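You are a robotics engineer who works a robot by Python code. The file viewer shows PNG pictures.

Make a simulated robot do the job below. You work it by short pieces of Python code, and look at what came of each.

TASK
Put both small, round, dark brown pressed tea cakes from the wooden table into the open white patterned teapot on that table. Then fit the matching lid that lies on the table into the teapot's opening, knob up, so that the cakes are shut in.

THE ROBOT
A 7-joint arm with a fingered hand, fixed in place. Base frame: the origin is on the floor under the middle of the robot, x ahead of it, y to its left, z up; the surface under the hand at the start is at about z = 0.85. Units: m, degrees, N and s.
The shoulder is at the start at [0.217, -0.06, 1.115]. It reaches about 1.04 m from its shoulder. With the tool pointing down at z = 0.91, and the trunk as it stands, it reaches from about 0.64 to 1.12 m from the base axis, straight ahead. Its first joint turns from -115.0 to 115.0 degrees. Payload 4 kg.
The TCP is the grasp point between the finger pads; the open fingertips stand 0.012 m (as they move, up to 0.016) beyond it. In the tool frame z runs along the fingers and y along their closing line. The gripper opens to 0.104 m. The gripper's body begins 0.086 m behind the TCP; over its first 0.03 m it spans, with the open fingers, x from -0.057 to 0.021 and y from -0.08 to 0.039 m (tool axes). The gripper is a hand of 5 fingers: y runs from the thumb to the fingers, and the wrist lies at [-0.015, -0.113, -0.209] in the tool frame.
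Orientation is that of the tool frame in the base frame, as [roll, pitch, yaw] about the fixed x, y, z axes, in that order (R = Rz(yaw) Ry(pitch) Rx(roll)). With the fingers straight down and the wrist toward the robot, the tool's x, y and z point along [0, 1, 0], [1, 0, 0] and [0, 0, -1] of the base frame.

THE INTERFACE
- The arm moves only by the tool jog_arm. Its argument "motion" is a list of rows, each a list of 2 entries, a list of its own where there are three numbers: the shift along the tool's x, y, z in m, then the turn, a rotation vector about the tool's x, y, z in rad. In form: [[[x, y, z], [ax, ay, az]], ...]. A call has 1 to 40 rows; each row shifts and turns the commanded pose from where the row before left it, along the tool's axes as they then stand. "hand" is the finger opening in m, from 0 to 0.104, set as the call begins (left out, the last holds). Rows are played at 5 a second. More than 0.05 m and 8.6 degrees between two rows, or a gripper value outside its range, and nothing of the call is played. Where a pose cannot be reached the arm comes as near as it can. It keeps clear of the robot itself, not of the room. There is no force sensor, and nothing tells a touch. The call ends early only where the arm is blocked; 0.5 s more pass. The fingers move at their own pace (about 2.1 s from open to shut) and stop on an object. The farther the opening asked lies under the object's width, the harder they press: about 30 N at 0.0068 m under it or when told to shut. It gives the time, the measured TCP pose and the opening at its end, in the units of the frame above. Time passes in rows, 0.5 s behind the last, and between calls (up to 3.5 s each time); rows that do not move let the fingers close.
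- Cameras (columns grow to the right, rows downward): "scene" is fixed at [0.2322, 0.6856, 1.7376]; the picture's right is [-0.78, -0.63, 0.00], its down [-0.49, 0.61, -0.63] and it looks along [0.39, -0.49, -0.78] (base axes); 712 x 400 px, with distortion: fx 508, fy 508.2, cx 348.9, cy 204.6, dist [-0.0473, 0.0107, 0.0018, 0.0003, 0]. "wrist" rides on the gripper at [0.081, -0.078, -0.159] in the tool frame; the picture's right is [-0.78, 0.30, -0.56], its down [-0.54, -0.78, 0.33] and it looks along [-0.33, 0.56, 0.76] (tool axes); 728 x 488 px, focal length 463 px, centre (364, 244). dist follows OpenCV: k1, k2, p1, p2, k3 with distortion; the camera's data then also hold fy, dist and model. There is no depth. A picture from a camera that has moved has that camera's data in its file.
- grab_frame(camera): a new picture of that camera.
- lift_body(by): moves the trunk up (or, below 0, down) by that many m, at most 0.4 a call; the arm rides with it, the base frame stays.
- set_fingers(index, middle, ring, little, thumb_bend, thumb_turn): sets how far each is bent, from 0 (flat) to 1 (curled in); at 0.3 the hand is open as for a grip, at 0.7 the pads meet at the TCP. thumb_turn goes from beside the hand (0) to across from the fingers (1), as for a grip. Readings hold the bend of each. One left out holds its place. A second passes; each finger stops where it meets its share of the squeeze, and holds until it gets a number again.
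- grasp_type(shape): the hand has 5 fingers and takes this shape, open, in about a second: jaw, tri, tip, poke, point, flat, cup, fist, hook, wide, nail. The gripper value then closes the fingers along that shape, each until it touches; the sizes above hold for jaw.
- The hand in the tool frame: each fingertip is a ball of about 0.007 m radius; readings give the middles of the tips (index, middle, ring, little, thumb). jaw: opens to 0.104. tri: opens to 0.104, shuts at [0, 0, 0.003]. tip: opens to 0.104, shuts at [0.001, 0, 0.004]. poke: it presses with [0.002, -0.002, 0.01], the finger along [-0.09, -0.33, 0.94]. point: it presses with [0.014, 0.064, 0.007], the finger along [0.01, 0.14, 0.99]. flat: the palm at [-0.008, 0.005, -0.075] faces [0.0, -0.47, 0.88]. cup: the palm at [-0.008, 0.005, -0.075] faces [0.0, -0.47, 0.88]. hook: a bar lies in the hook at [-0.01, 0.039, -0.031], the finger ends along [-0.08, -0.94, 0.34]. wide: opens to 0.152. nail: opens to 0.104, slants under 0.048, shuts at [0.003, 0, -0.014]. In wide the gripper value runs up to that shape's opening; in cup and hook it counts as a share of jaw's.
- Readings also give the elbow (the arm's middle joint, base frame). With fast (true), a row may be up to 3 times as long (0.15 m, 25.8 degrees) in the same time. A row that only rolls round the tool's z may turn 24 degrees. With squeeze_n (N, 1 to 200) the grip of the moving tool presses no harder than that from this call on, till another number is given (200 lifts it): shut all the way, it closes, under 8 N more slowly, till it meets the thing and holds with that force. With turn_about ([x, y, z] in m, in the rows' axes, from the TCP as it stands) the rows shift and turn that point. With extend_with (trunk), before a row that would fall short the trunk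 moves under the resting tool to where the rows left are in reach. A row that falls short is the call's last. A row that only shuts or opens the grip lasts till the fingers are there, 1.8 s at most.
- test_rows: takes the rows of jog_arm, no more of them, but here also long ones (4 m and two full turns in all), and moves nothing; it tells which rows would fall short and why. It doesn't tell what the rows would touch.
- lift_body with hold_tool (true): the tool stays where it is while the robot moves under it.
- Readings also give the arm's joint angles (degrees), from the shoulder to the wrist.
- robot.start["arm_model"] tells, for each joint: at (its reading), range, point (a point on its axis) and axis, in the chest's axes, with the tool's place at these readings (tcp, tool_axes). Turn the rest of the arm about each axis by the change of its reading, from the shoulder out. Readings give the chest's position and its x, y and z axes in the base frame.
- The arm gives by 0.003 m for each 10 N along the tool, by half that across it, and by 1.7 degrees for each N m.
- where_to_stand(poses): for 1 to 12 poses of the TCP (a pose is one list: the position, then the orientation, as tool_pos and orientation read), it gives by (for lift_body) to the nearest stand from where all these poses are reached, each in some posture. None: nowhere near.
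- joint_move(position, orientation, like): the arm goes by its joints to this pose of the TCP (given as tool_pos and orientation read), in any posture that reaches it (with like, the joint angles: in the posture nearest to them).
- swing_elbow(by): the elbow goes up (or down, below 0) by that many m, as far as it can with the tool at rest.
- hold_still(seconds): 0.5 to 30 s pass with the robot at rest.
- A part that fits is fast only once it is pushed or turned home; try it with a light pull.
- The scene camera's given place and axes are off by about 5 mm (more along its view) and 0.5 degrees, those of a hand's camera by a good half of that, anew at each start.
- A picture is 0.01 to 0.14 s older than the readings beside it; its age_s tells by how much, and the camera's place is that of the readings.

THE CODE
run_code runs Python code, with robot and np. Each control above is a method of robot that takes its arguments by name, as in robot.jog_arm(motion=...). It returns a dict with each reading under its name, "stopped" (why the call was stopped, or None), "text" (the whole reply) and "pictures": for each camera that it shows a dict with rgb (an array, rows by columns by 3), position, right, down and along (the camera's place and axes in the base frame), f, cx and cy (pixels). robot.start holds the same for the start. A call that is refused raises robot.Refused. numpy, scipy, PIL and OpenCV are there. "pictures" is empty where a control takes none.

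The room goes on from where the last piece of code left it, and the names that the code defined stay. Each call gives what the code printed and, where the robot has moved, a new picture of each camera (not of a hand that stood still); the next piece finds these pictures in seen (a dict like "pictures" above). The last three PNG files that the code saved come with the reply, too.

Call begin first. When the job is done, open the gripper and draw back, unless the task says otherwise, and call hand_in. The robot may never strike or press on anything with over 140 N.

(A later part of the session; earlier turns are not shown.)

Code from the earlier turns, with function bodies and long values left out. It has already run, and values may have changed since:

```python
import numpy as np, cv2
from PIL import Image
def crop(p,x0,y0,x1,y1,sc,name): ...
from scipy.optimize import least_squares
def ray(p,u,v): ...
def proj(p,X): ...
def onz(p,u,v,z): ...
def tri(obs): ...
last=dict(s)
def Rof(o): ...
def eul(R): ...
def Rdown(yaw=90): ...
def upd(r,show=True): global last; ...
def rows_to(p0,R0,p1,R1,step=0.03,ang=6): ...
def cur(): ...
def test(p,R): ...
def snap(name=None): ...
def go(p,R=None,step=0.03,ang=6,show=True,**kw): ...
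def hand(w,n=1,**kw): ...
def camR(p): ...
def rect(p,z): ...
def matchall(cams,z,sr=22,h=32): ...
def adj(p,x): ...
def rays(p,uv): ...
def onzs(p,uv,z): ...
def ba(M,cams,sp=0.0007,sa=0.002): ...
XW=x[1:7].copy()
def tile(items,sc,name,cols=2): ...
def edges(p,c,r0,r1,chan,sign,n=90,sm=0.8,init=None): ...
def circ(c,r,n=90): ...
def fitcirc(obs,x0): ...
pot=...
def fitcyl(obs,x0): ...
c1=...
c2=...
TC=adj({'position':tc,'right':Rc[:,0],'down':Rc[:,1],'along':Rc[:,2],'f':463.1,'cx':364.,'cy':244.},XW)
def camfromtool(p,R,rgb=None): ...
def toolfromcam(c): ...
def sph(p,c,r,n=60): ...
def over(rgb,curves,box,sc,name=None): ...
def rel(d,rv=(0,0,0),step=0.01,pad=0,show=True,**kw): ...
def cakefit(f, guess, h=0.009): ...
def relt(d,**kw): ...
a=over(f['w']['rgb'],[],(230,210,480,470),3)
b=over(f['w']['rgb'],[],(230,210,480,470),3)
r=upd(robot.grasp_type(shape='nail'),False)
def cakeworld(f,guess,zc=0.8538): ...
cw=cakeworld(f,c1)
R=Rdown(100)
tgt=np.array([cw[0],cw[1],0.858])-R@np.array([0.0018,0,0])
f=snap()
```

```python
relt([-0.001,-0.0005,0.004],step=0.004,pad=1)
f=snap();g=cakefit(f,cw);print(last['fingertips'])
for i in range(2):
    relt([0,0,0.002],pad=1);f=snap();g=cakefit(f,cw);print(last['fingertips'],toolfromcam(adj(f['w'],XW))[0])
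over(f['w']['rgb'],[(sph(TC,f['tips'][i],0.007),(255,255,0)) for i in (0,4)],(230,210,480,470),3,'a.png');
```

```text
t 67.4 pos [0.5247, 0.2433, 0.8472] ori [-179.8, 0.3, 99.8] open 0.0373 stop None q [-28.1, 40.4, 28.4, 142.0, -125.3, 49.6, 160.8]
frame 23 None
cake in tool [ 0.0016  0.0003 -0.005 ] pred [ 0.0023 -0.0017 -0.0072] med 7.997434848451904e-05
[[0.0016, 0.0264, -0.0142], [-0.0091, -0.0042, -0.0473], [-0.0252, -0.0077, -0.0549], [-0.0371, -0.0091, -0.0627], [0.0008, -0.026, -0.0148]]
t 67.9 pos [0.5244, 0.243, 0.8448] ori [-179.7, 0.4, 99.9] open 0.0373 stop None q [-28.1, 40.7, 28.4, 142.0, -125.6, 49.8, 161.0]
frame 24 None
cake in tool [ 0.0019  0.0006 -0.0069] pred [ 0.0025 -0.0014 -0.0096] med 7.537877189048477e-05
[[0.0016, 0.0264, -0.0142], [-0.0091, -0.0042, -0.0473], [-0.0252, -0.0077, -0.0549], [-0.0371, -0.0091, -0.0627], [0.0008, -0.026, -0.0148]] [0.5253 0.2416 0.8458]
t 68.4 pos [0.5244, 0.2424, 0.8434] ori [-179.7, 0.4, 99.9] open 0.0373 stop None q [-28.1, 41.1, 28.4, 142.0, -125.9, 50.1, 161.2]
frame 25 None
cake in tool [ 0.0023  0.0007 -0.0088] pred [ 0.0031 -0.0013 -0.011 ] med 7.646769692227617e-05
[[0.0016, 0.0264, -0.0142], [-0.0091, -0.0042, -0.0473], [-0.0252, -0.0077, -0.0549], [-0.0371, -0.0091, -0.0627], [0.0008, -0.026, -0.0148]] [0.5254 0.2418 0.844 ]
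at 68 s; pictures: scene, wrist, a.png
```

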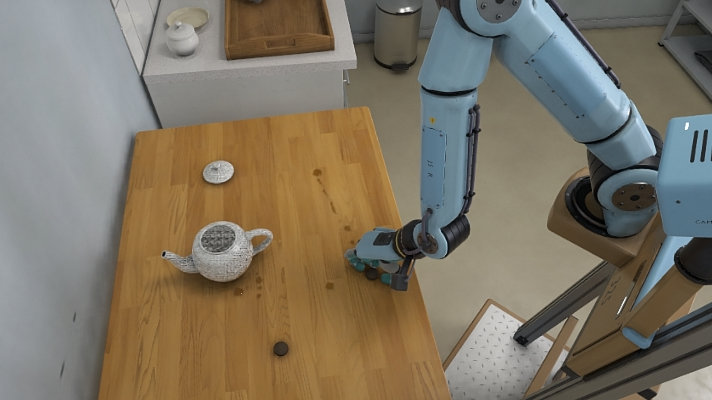

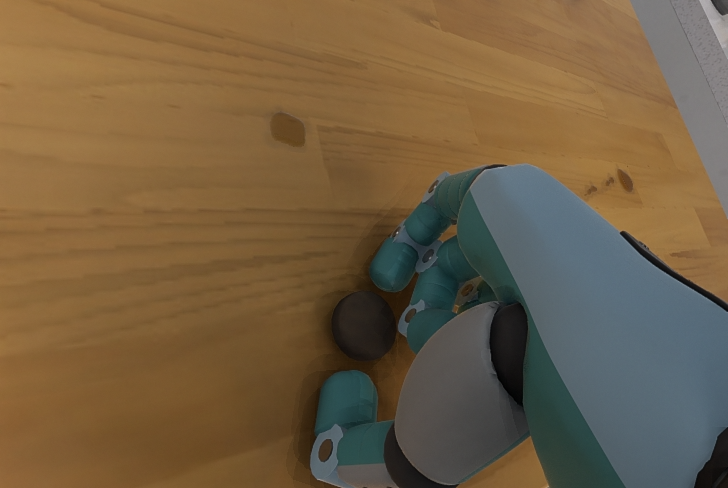

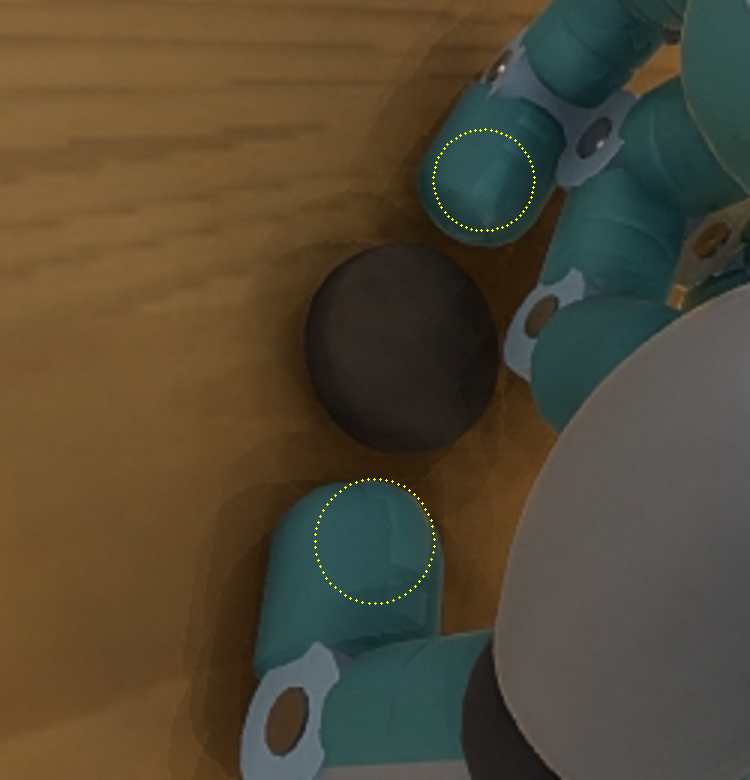

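```python
relt([0,0,0.001],pad=1);f=snap();g=cakefit(f,cw);print(last['fingertips'])
hand(0.0,8,squeeze_n=5)
f=snap();cakefit(f,cw)
a=over(f['w']['rgb'],[],(230,210,480,470),3)
relt([0,0,-0.016],step=0.004,pad=1)
f=snap();print(last['fingertips'])
b=over(f['w']['rgb'],[],(230,210,480,470),3)
Image.fromarray(np.hstack([a,b])).save('a.png')
```

```text
t 68.8 pos [0.524, 0.2428, 0.8431] ori [-179.8, 0.3, 99.8] open 0.0375 stop None q [-28.2, 41.2, 28.4, 142.0, -125.9, 50.3, 161.3]
frame 26 None
cake in tool [ 0.0018  0.0012 -0.0089] pred [ 0.0027 -0.001  -0.0113] med 7.366429825973308e-05
[[0.0016, 0.0264, -0.0142], [-0.0091, -0.0042, -0.0473], [-0.0252, -0.0077, -0.0549], [-0.0371, -0.0091, -0.0627], [0.0008, -0.026, -0.0148]]
open 0.0206 nail bend [0.72, 0.97, 0.99, 1.0, 0.5, 1.0] tips [[0.0036, 0.0168, -0.0148], [-0.0093, -0.0043, -0.0526], [-0.0257, -0.0054, -0.0609], [-0.0359, -0.0072, -0.0672], [0.0018, -0.0196, -0.0148]] None
frame 27 None
cake in tool [ 0.0021 -0.0006 -0.0088] pred [ 0.0029 -0.0003 -0.011 ] med 0.00015788824393324526
t 72.6 pos [0.5234, 0.2421, 0.8585] ori [-179.8, 0.4, 99.8] open 0.0203 stop None q [-27.9, 38.4, 29.0, 142.5, -123.8, 48.5, 159.6]
frame 28 None
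[[0.0032, 0.0173, -0.0128], [-0.0093, -0.0043, -0.0526], [-0.0257, -0.0054, -0.0609], [-0.0359, -0.0072, -0.0672], [0.0018, -0.0196, -0.0148]]
at 73 s; pictures: scene, wrist, a.png
```

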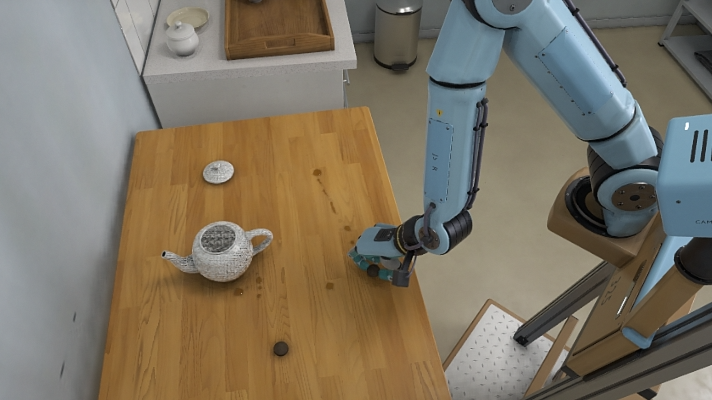

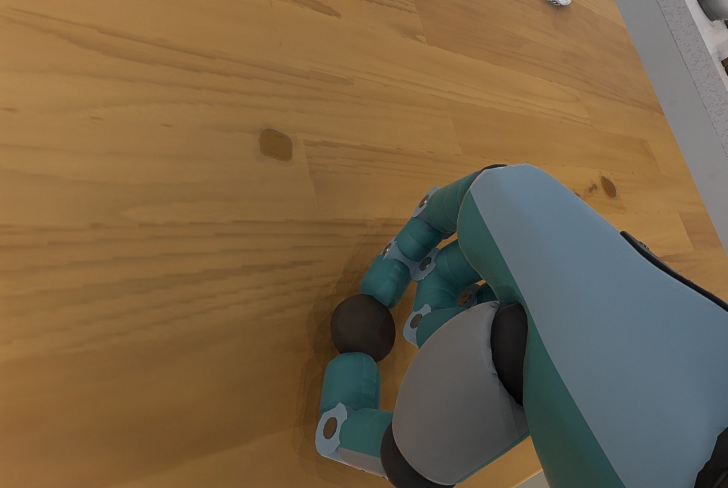

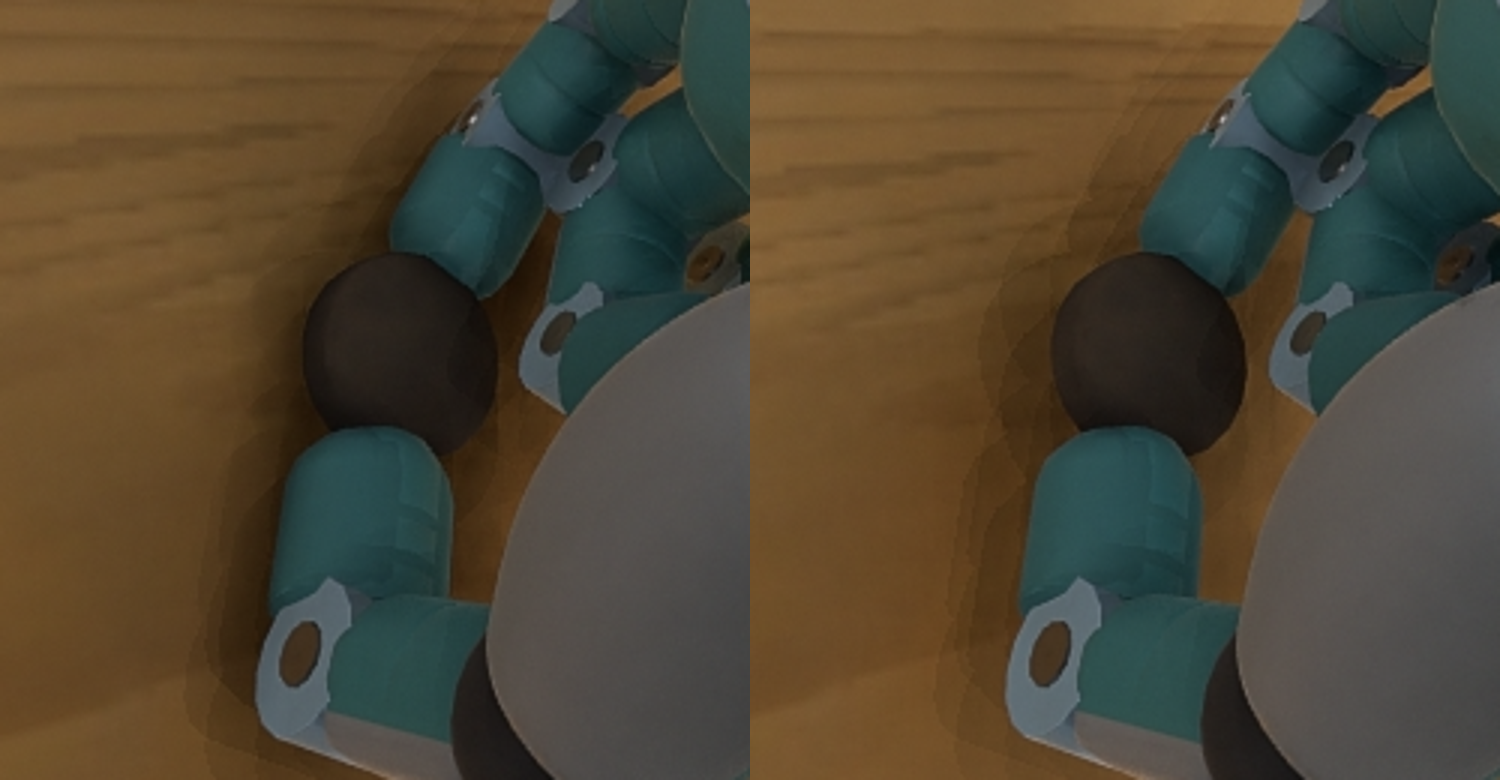

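```python
rel([0,0,0.13],step=0.008,pad=1)
f=snap();print(last['fingertips'])
if last['opening']>0.015:
    R=Rdown(100)
    off=np.array([0.0025,-0.001,0])
    go(np.array([pot[0],pot[1],0.985])-R@off,R,step=0.012)
    f=snap();print(last['fingertips'])
    cw_=adj(f['w'],XW)
    over(f['w']['rgb'],[(proj(cw_,circ(pot[:3],pot[3])),(255,0,0))],(150,180,500,488),3,'a.png');
```

```text
t 76.4 pos [0.5232, 0.2436, 0.9886] ori [-179.8, 0.3, 99.8] open 0.0203 stop None q [-26.5, 14.7, 30.0, 141.1, -95.2, 32.2, 131.6]
frame 29 None
[[0.0032, 0.0173, -0.0128], [-0.0093, -0.0043, -0.0526], [-0.0257, -0.0054, -0.0609], [-0.0359, -0.0072, -0.0672], [0.0018, -0.0196, -0.0148]]
t 81.8 pos [0.7711, 0.4077, 0.9855] ori [179.7, 0.0, 100.2] open 0.0202 stop None q [-26.0, 43.8, 27.7, 89.9, -74.1, 38.3, 88.3]
frame 30 None
[[0.0032, 0.0173, -0.0128], [-0.0093, -0.0043, -0.0526], [-0.0257, -0.0054, -0.0609], [-0.0359, -0.0072, -0.0672], [0.0018, -0.0196, -0.0148]]
at 82 s; pictures: scene, wrist, a.png
```

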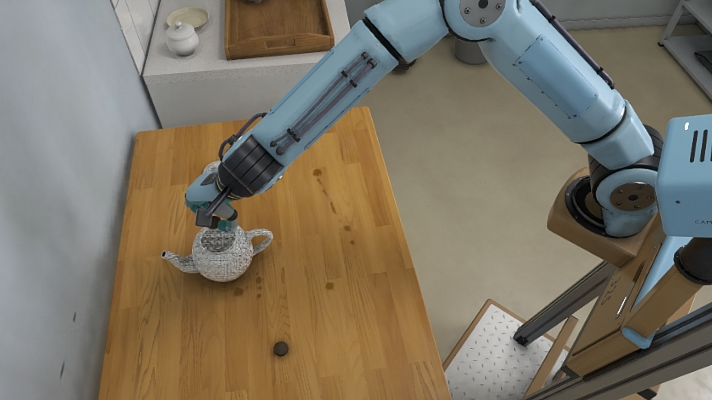

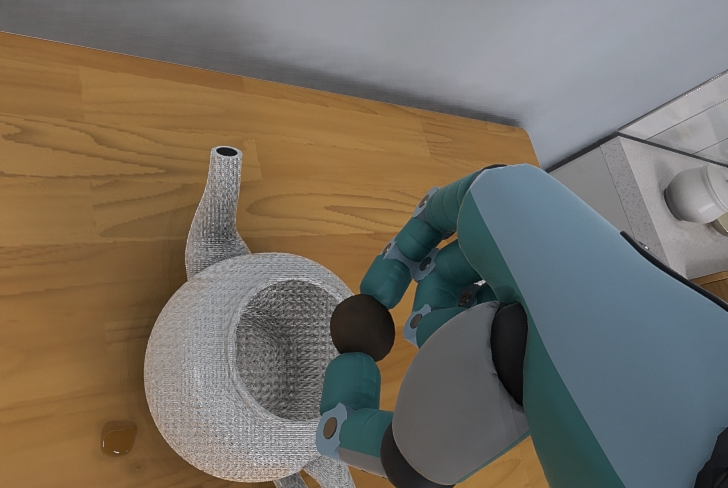

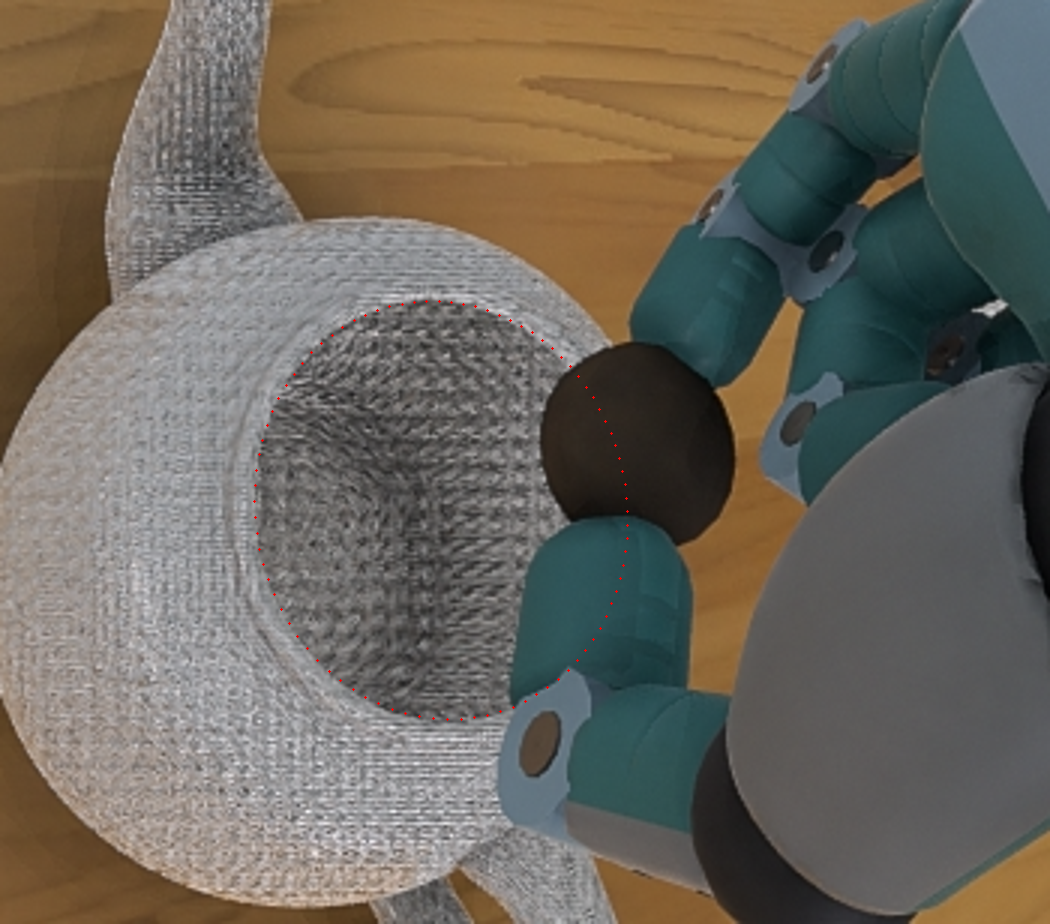

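```python
go(np.array([pot[0],pot[1],0.946])-R@off,R,step=0.007)
f=snap();print(last['fingertips'])
cw_=adj(f['w'],XW)
print('cake world',f['p']+f['R']@np.array([0.0025,-0.001,-0.01]))
over(f['w']['rgb'],[(proj(cw_,circ(pot[:3],pot[3])),(255,0,0))],(150,180,500,488),3,'a.png');
```

```text
t 83.6 pos [0.7739, 0.4101, 0.9465] ori [-179.6, -0.4, 99.9] open 0.0202 stop None q [-27.7, 47.0, 25.1, 89.7, -76.8, 36.3, 92.4]
frame 31 None
[[0.0032, 0.0173, -0.0128], [-0.0093, -0.0043, -0.0526], [-0.0257, -0.0054, -0.0609], [-0.0359, -0.0072, -0.0672], [0.0018, -0.0196, -0.0148]]
cake world [0.7726 0.4123 0.9565]
at 84 s; pictures: scene, wrist, a.png
```

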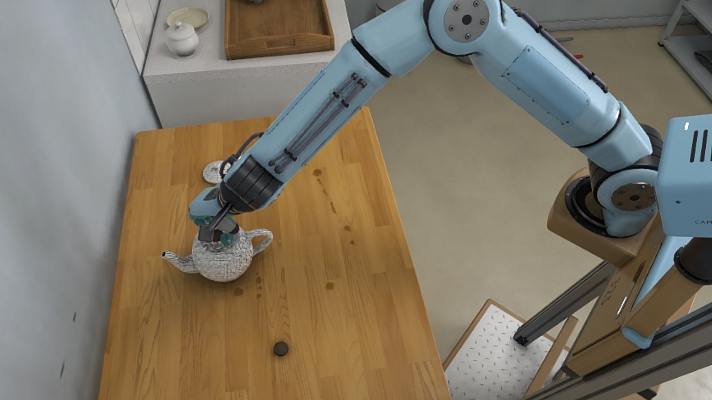

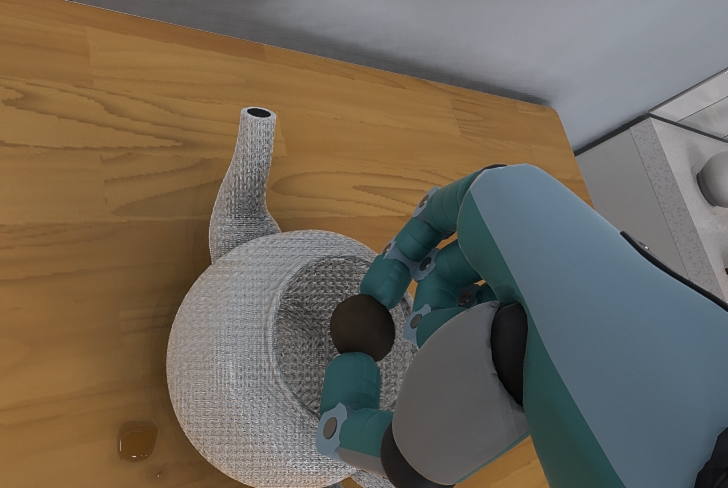

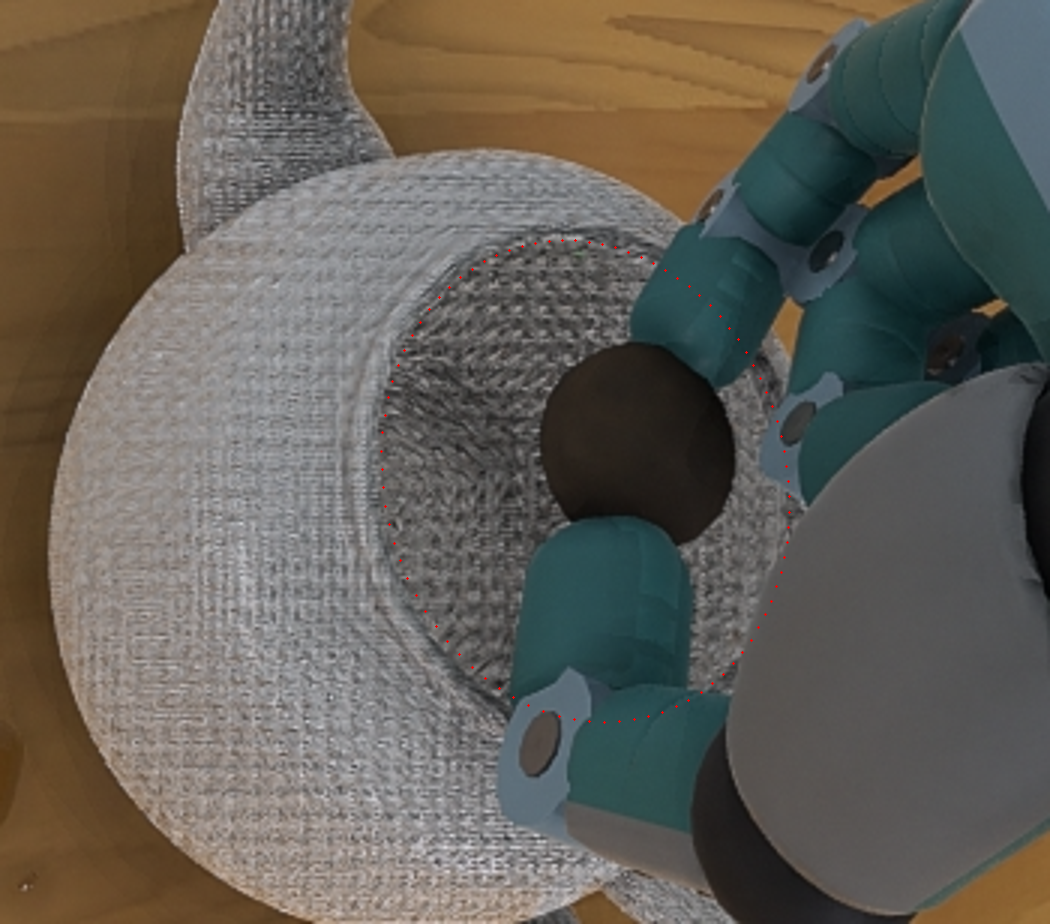

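```python
rel([-0.001,-0.0005,-0.002],pad=1)
hand(0.038,5)
f=snap();a=f['w']['rgb']
rel([0,0,0.06],step=0.01)
go([0.80,0.35,1.03],Rdown(85))
f=snap()
cw_=adj(f['w'],XW)
b=over(f['w']['rgb'],[(proj(cw_,circ(pot[:3],pot[3])),(255,0,0))],(0,244,364,488),2)
Image.fromarray(np.hstack([a,b])).save('a.png')
```

```text
t 84.6 pos [0.7728, 0.4087, 0.9453] ori [-179.6, -0.4, 99.9] open 0.0202 stop None q [-27.8, 47.0, 24.9, 89.9, -77.1, 36.1, 92.8]
open 0.0378 nail bend [0.65, 0.93, 0.95, 0.96, 0.45, 1.0] tips [[0.0016, 0.0266, -0.0135], [-0.0091, -0.0047, -0.0479], [-0.0245, -0.0065, -0.0556], [-0.0363, -0.0076, -0.0616], [0.0021, -0.0264, -0.0145]] None
frame 32 None
t 88.6 pos [0.7726, 0.409, 1.005] ori [-179.6, -0.4, 99.9] open 0.0378 stop None q [-25.1, 43.0, 29.3, 88.3, -70.5, 40.2, 84.6]
t 89.8 pos [0.7996, 0.351, 1.032] ori [-179.9, 0.2, 84.9] open 0.0378 stop None q [-23.0, 40.2, 27.5, 88.1, -66.9, 47.5, 90.9]
frame 33 None
at 90 s; pictures: scene, wrist, a.png
```

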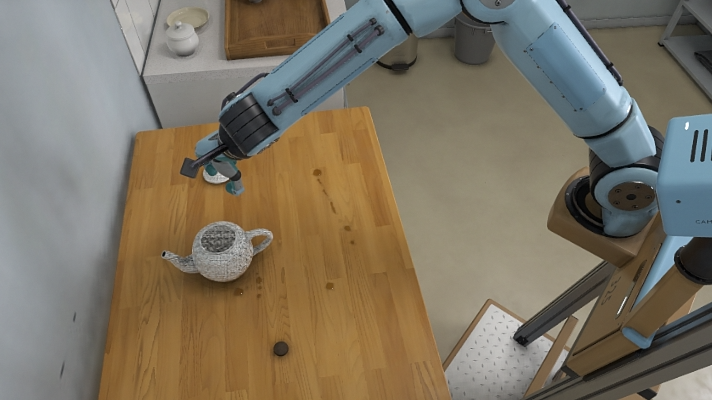

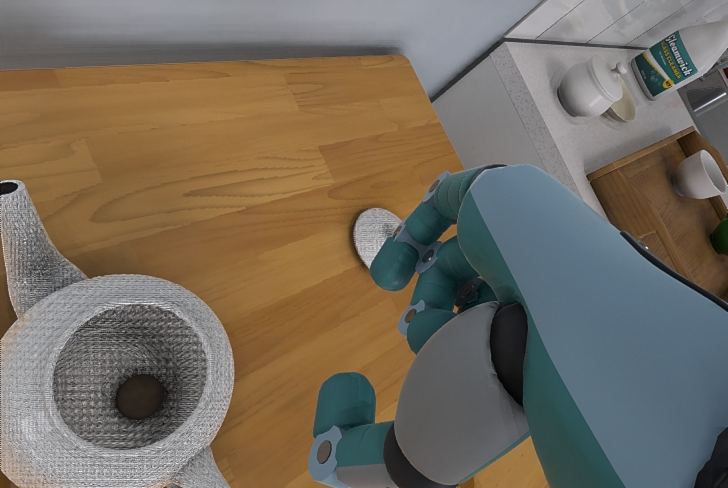

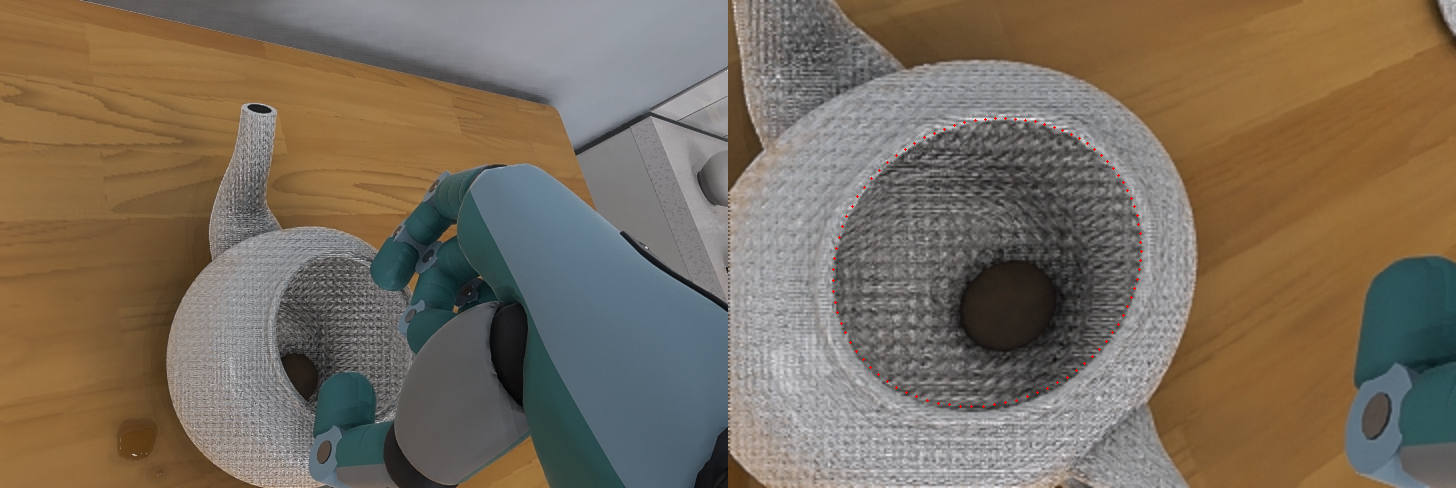

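```python
R=Rdown(120)
go([c2[0],c2[1],1.02],R,step=0.025)
hand(0.037,2)
go(np.array([c2[0],c2[1],0.89])-R@np.array([0.002,0,0]),R,step=0.015)
f=snap();cw=cakeworld(f,c2)
go(np.array([cw[0],cw[1],0.857])-R@np.array([0.002,0,0]),R,step=0.008)
f=snap();g=cakefit(f,cw);print(last['fingertips'])
over(f['w']['rgb'],[(sph(TC,f['tips'][i],0.007),(255,255,0)) for i in (0,4)],(230,210,480,470),3,'a.png');
```

```text
t 92.6 pos [0.5598, 0.4738, 1.0151] ori [179.6, 0.2, 120.0] open 0.038 stop None q [-35.5, 32.7, 34.6, 107.7, -80.1, 36.2, 95.9]
open 0.0374 nail bend [0.66, 0.93, 0.95, 0.96, 0.45, 1.0] tips [[0.0019, 0.0253, -0.0139], [-0.0091, -0.0047, -0.0479], [-0.0245, -0.0065, -0.0556], [-0.0363, -0.0076, -0.0616], [0.0019, -0.0264, -0.0152]] None
t 95.5 pos [0.5608, 0.4741, 0.8913] ori [-179.7, 0.1, 120.1] open 0.0371 stop None q [-40.6, 44.4, 27.6, 109.4, -102.4, 34.3, 118.4]
frame 34 None
cake world [array([0.5602, 0.4754, 0.0133]), array([0.5592, 0.4751, 0.0133])]
t 97.1 pos [0.5604, 0.4737, 0.8575] ori [179.9, 0.0, 120.1] open 0.0371 stop None q [-41.0, 48.4, 27.0, 109.4, -109.5, 35.7, 125.0]
frame 35 None
cake in tool [0.0008 0.0016 0.0046] pred [0.0017 0.0002 0.0031] med 9.060699848574983e-05
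[[0.0019, 0.0253, -0.0139], [-0.0091, -0.0047, -0.0479], [-0.0245, -0.0065, -0.0556], [-0.0363, -0.0076, -0.0616], [0.0019, -0.0264, -0.0152]]
at 97 s; pictures: scene, wrist, a.png
```

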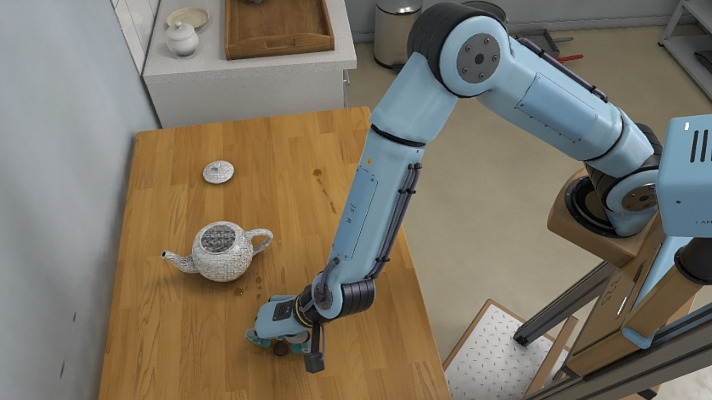

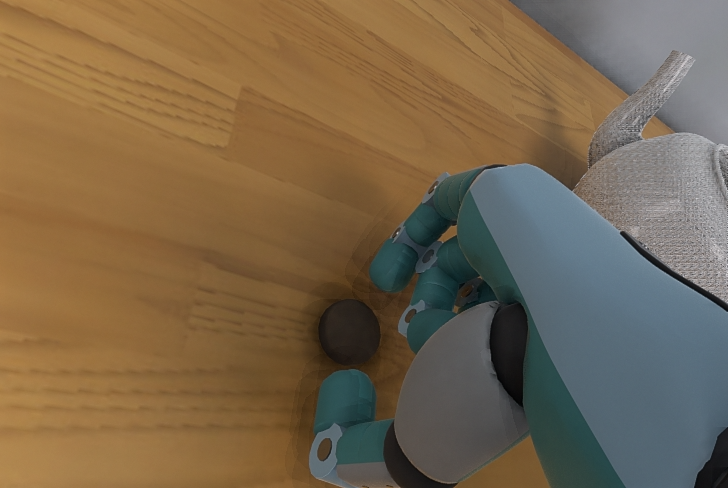

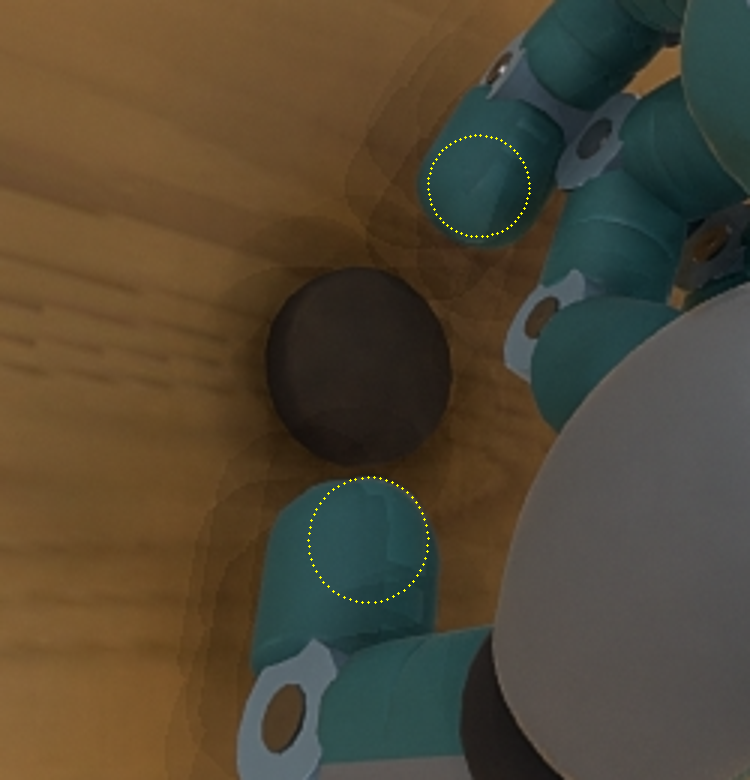

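```python
relt([-0.001,0.0005,0.011],step=0.004,pad=1)
f=snap();g=cakefit(f,cw);print(last['fingertips'])
relt([g[0]-0.002,0,0.002],pad=1)
f=snap();g=cakefit(f,cw);print(last['fingertips'])
relt([0,0,0.0015],pad=1)
f=snap();g=cakefit(f,cw);print(last['fingertips'])
over(f['w']['rgb'],[(sph(TC,f['tips'][i],0.007),(255,255,0)) for i in (0,4)],(230,210,480,470),3,'a.png');
```

```text
t 98.0 pos [0.5614, 0.4728, 0.8467] ori [179.9, 0.0, 120.1] open 0.0371 stop None q [-40.9, 49.6, 26.9, 109.3, -111.4, 36.1, 126.6]
frame 36 None
cake in tool [ 0.0019  0.0016 -0.0062] pred [ 0.0029 -0.0002 -0.0077] med 8.484860208412149e-05
[[0.0019, 0.0253, -0.0139], [-0.0091, -0.0047, -0.0479], [-0.0245, -0.0065, -0.0556], [-0.0363, -0.0076, -0.0616], [0.0019, -0.0264, -0.0152]]
t 98.5 pos [0.5608, 0.4728, 0.8448] ori [179.9, 0.0, 120.1] open 0.0371 stop None q [-40.9, 49.9, 26.9, 109.3, -111.7, 36.2, 126.9]
frame 37 None
cake in tool [ 0.002   0.0018 -0.0083] pred [ 0.0026  0.0003 -0.0096] med 8.953269351857831e-05
[[0.0019, 0.0253, -0.0139], [-0.0091, -0.0047, -0.0479], [-0.0245, -0.0065, -0.0556], [-0.0363, -0.0076, -0.0616], [0.0019, -0.0264, -0.0152]]
t 98.9 pos [0.5604, 0.4724, 0.843] ori [179.9, 0.0, 120.1] open 0.0372 stop None q [-40.9, 50.0, 26.9, 109.3, -112.0, 36.3, 127.0]
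frame 38 None
cake in tool [ 0.002   0.0016 -0.0089] pred [ 0.0028  0.0008 -0.0114] med 9.806551558395708e-05
[[0.0019, 0.0253, -0.0139], [-0.0091, -0.0047, -0.0479], [-0.0245, -0.0065, -0.0556], [-0.0363, -0.0076, -0.0616], [0.0019, -0.0264, -0.0152]]
at 99 s; pictures: scene, wrist, a.png
```

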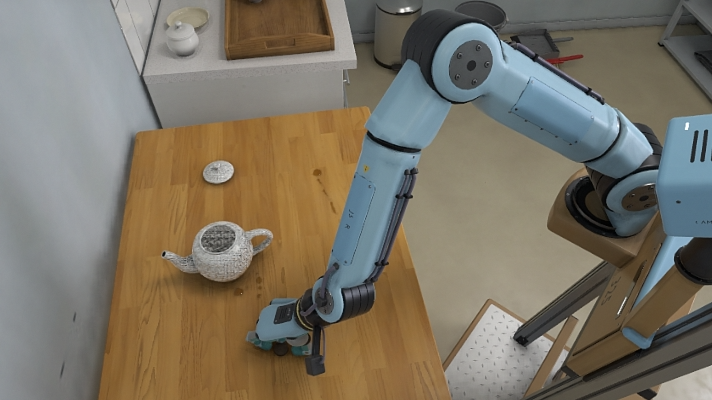

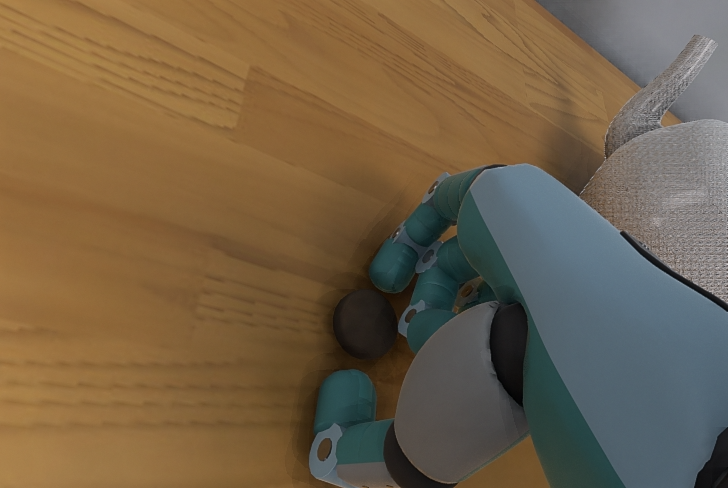

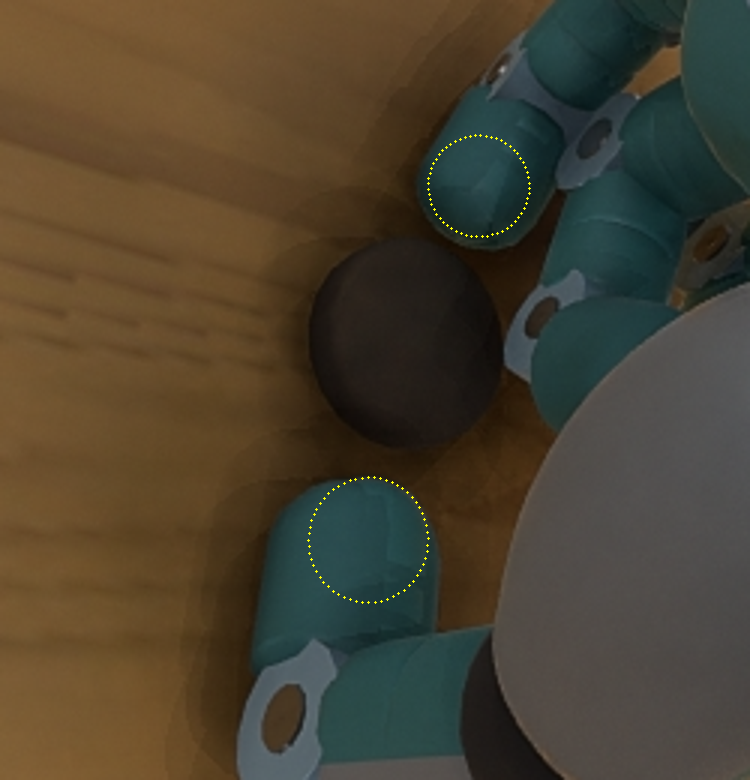

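```python
hand(0.0,8,squeeze_n=5)
f=snap();cakefit(f,cw)
a=over(f['w']['rgb'],[],(230,210,480,470),3)
relt([0,0,-0.016],step=0.004,pad=1)
f=snap();print(last['fingertips'])
b=over(f['w']['rgb'],[],(230,210,480,470),3)
Image.fromarray(np.hstack([a,b])).save('a.png')
```

```text
open 0.0207 nail bend [0.72, 0.97, 0.99, 1.0, 0.5, 1.0] tips [[0.0025, 0.0163, -0.0145], [-0.0098, -0.0042, -0.0548], [-0.0231, -0.0071, -0.0612], [-0.0361, -0.0072, -0.0664], [0.0028, -0.0193, -0.015]] None
frame 39 None
cake in tool [ 0.0036 -0.0006 -0.0096] pred [ 0.0029  0.0011 -0.0116] med 0.0002176800063413576
t 101.9 pos [0.5611, 0.4738, 0.8583] ori [179.9, -0.1, 120.1] open 0.0207 stop None q [-40.8, 48.3, 27.0, 109.4, -109.4, 35.6, 124.8]
frame 40 None
[[0.0025, 0.0163, -0.0145], [-0.0098, -0.0042, -0.0548], [-0.0231, -0.0071, -0.0612], [-0.0361, -0.0072, -0.0664], [0.0028, -0.0193, -0.015]]
at 102 s; pictures: scene, wrist, a.png
```

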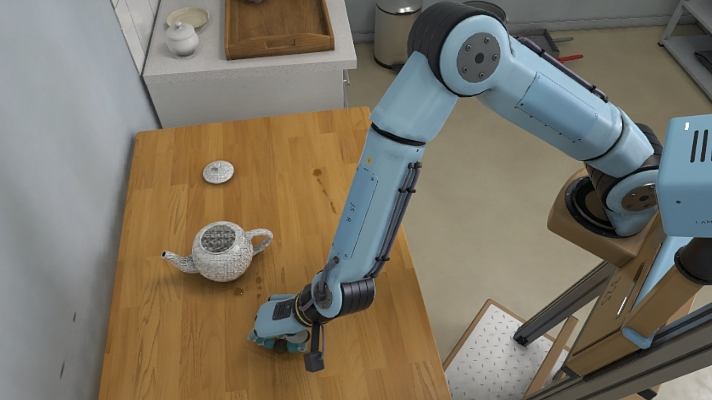

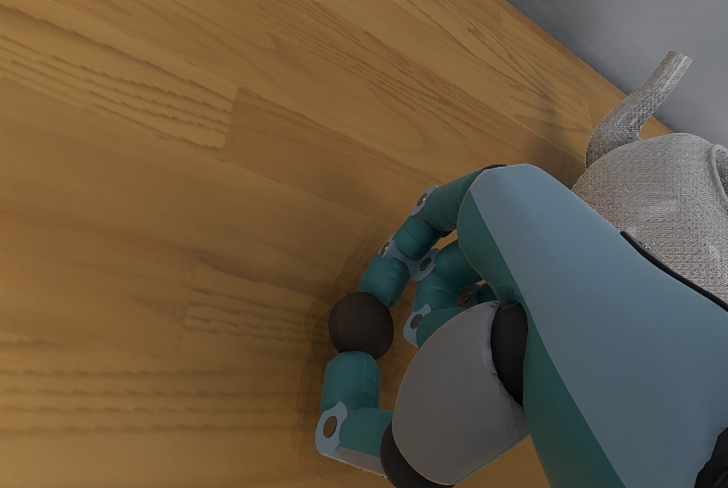

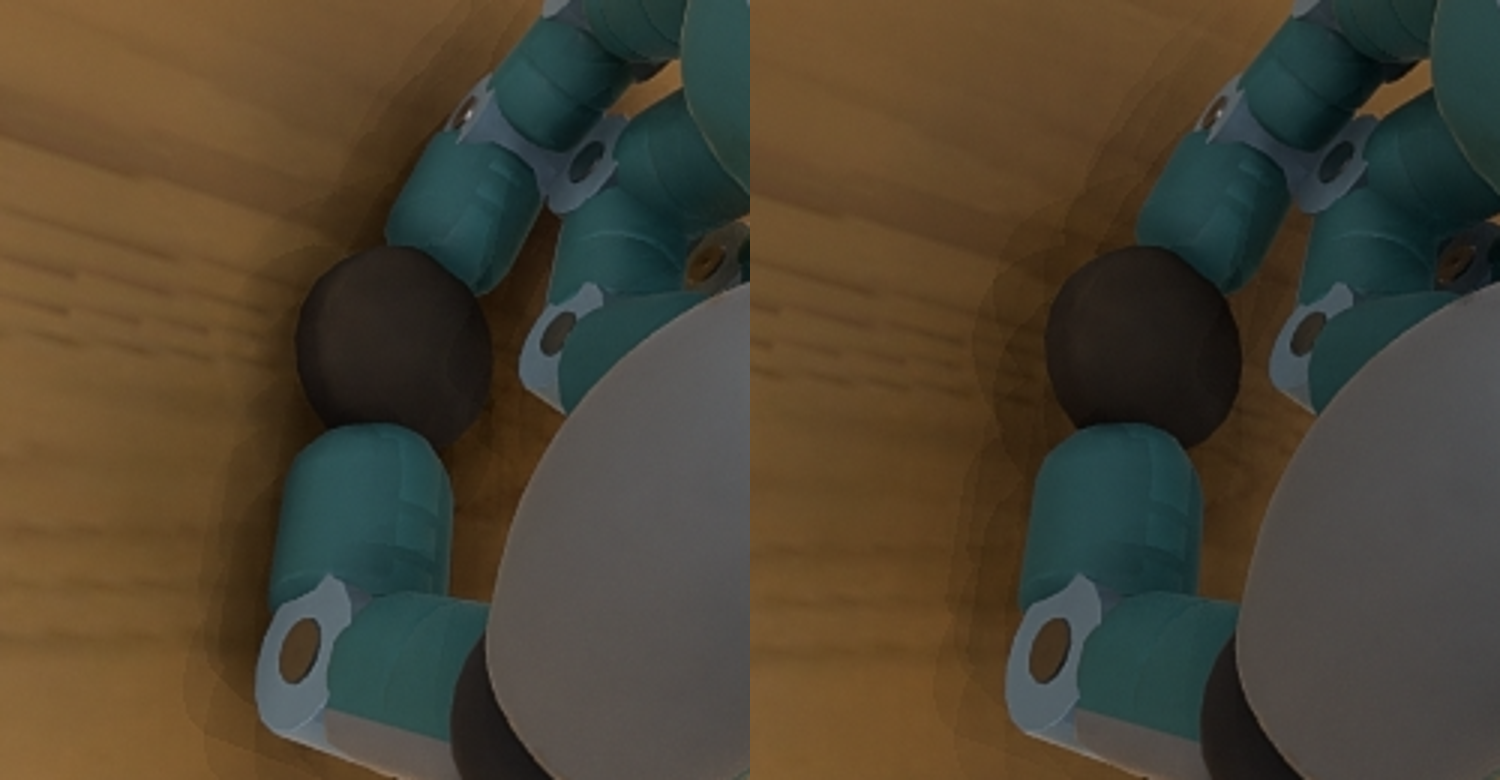

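```python
rel([0,0,0.135],step=0.008,pad=1)
if last['opening']>0.015:
    R=Rdown(100)
    go(np.array([pot[0],pot[1],0.99])-R@off,R,step=0.012,pad=0) if False else go(np.array([pot[0],pot[1],0.99])-R@off,R,step=0.012)
    upd(robot.hold_still(seconds=0.5))
    go(np.array([pot[0],pot[1],0.9455])-R@off,R,step=0.007)
    f=snap();print(last['fingertips'])
    cw_=adj(f['w'],XW)
    print('cake world',f['p']+f['R']@np.array([0.003,-0.001,-0.01]))
    over(f['w']['rgb'],[(proj(cw_,circ(pot[:3],pot[3])),(255,0,0))],(150,180,500,488),2.5,'a.png');
```

```text
t 105.8 pos [0.5608, 0.4733, 0.9933] ori [179.9, 0.0, 120.1] open 0.0207 stop None q [-37.4, 34.1, 31.6, 108.5, -83.4, 34.3, 99.8]
t 110.0 pos [0.7725, 0.4074, 0.9887] ori [-180.0, -0.3, 99.8] open 0.0207 stop None q [-26.1, 43.6, 27.6, 89.5, -72.8, 38.5, 87.6]
t 110.5 pos [0.7726, 0.4074, 0.9887] ori [179.9, -0.3, 99.8] open 0.0207 stop None q [-26.1, 43.6, 27.5, 89.5, -72.9, 38.5, 87.8]
t 112.4 pos [0.7706, 0.4113, 0.9471] ori [-179.8, 0.4, 99.9] open 0.0207 stop None q [-27.8, 47.1, 25.5, 89.8, -77.6, 37.2, 92.8]
frame 41 None
[[0.0025, 0.0163, -0.0145], [-0.0098, -0.0042, -0.0548], [-0.0231, -0.0071, -0.0612], [-0.0361, -0.0072, -0.0664], [0.0028, -0.0193, -0.015]]
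cake world [0.7691 0.4142 0.9571]
at 112 s; pictures: scene, wrist, a.png
```

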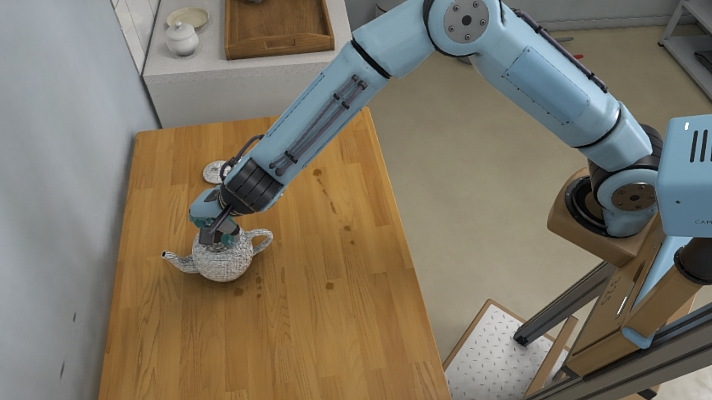

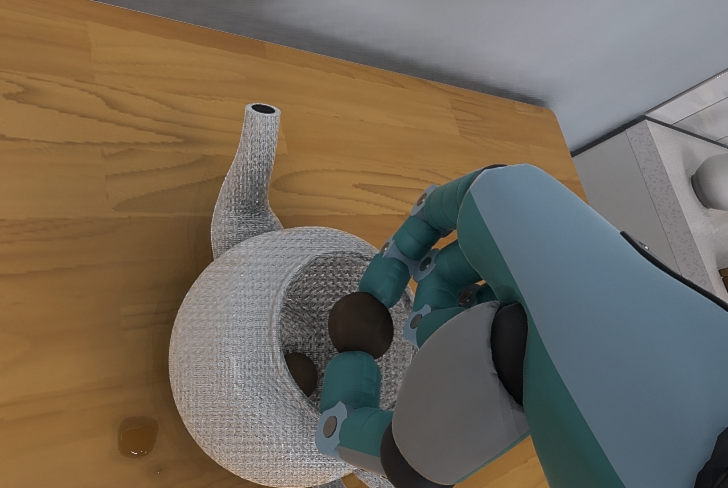

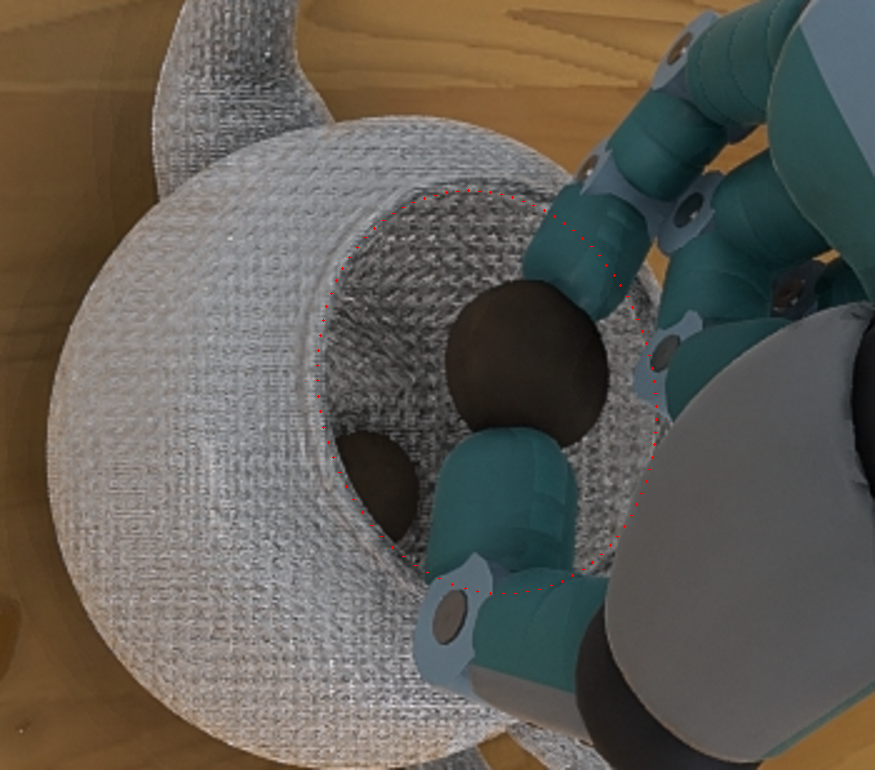

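```python
rel([0.0,-0.001,-0.002],pad=1)
hand(0.038,5)
f=snap();a=f['w']['rgb']
rel([0,0,0.06],step=0.01)
go([0.80,0.35,1.03],Rdown(85))
f=snap()
cw_=adj(f['w'],XW)
b=over(f['w']['rgb'],[(proj(cw_,circ(pot[:3],pot[3])),(255,0,0))],(0,244,364,488),2)
Image.fromarray(np.hstack([a,b])).save('a.png')
```

```text
t 113.3 pos [0.7718, 0.4086, 0.9439] ori [-179.8, 0.4, 99.9] open 0.0207 stop None q [-27.9, 47.2, 25.3, 89.9, -77.9, 37.0, 93.1]
open 0.0375 nail bend [0.65, 0.93, 0.95, 0.96, 0.45, 1.0] tips [[0.0006, 0.0261, -0.014], [-0.0096, -0.0048, -0.0477], [-0.0249, -0.0067, -0.0562], [-0.0367, -0.0089, -0.0616], [0.0007, -0.0269, -0.0144]] None
frame 42 None
t 117.1 pos [0.7727, 0.4086, 1.0034] ori [-179.8, 0.4, 99.9] open 0.0375 stop None q [-25.9, 42.9, 28.4, 88.4, -70.6, 40.3, 84.8]
t 118.2 pos [0.7993, 0.3504, 1.0289] ori [179.8, -0.1, 85.0] open 0.0375 stop None q [-23.4, 40.0, 26.8, 88.5, -67.0, 46.7, 91.2]
frame 43 None
at 118 s; pictures: scene, wrist, a.png
```

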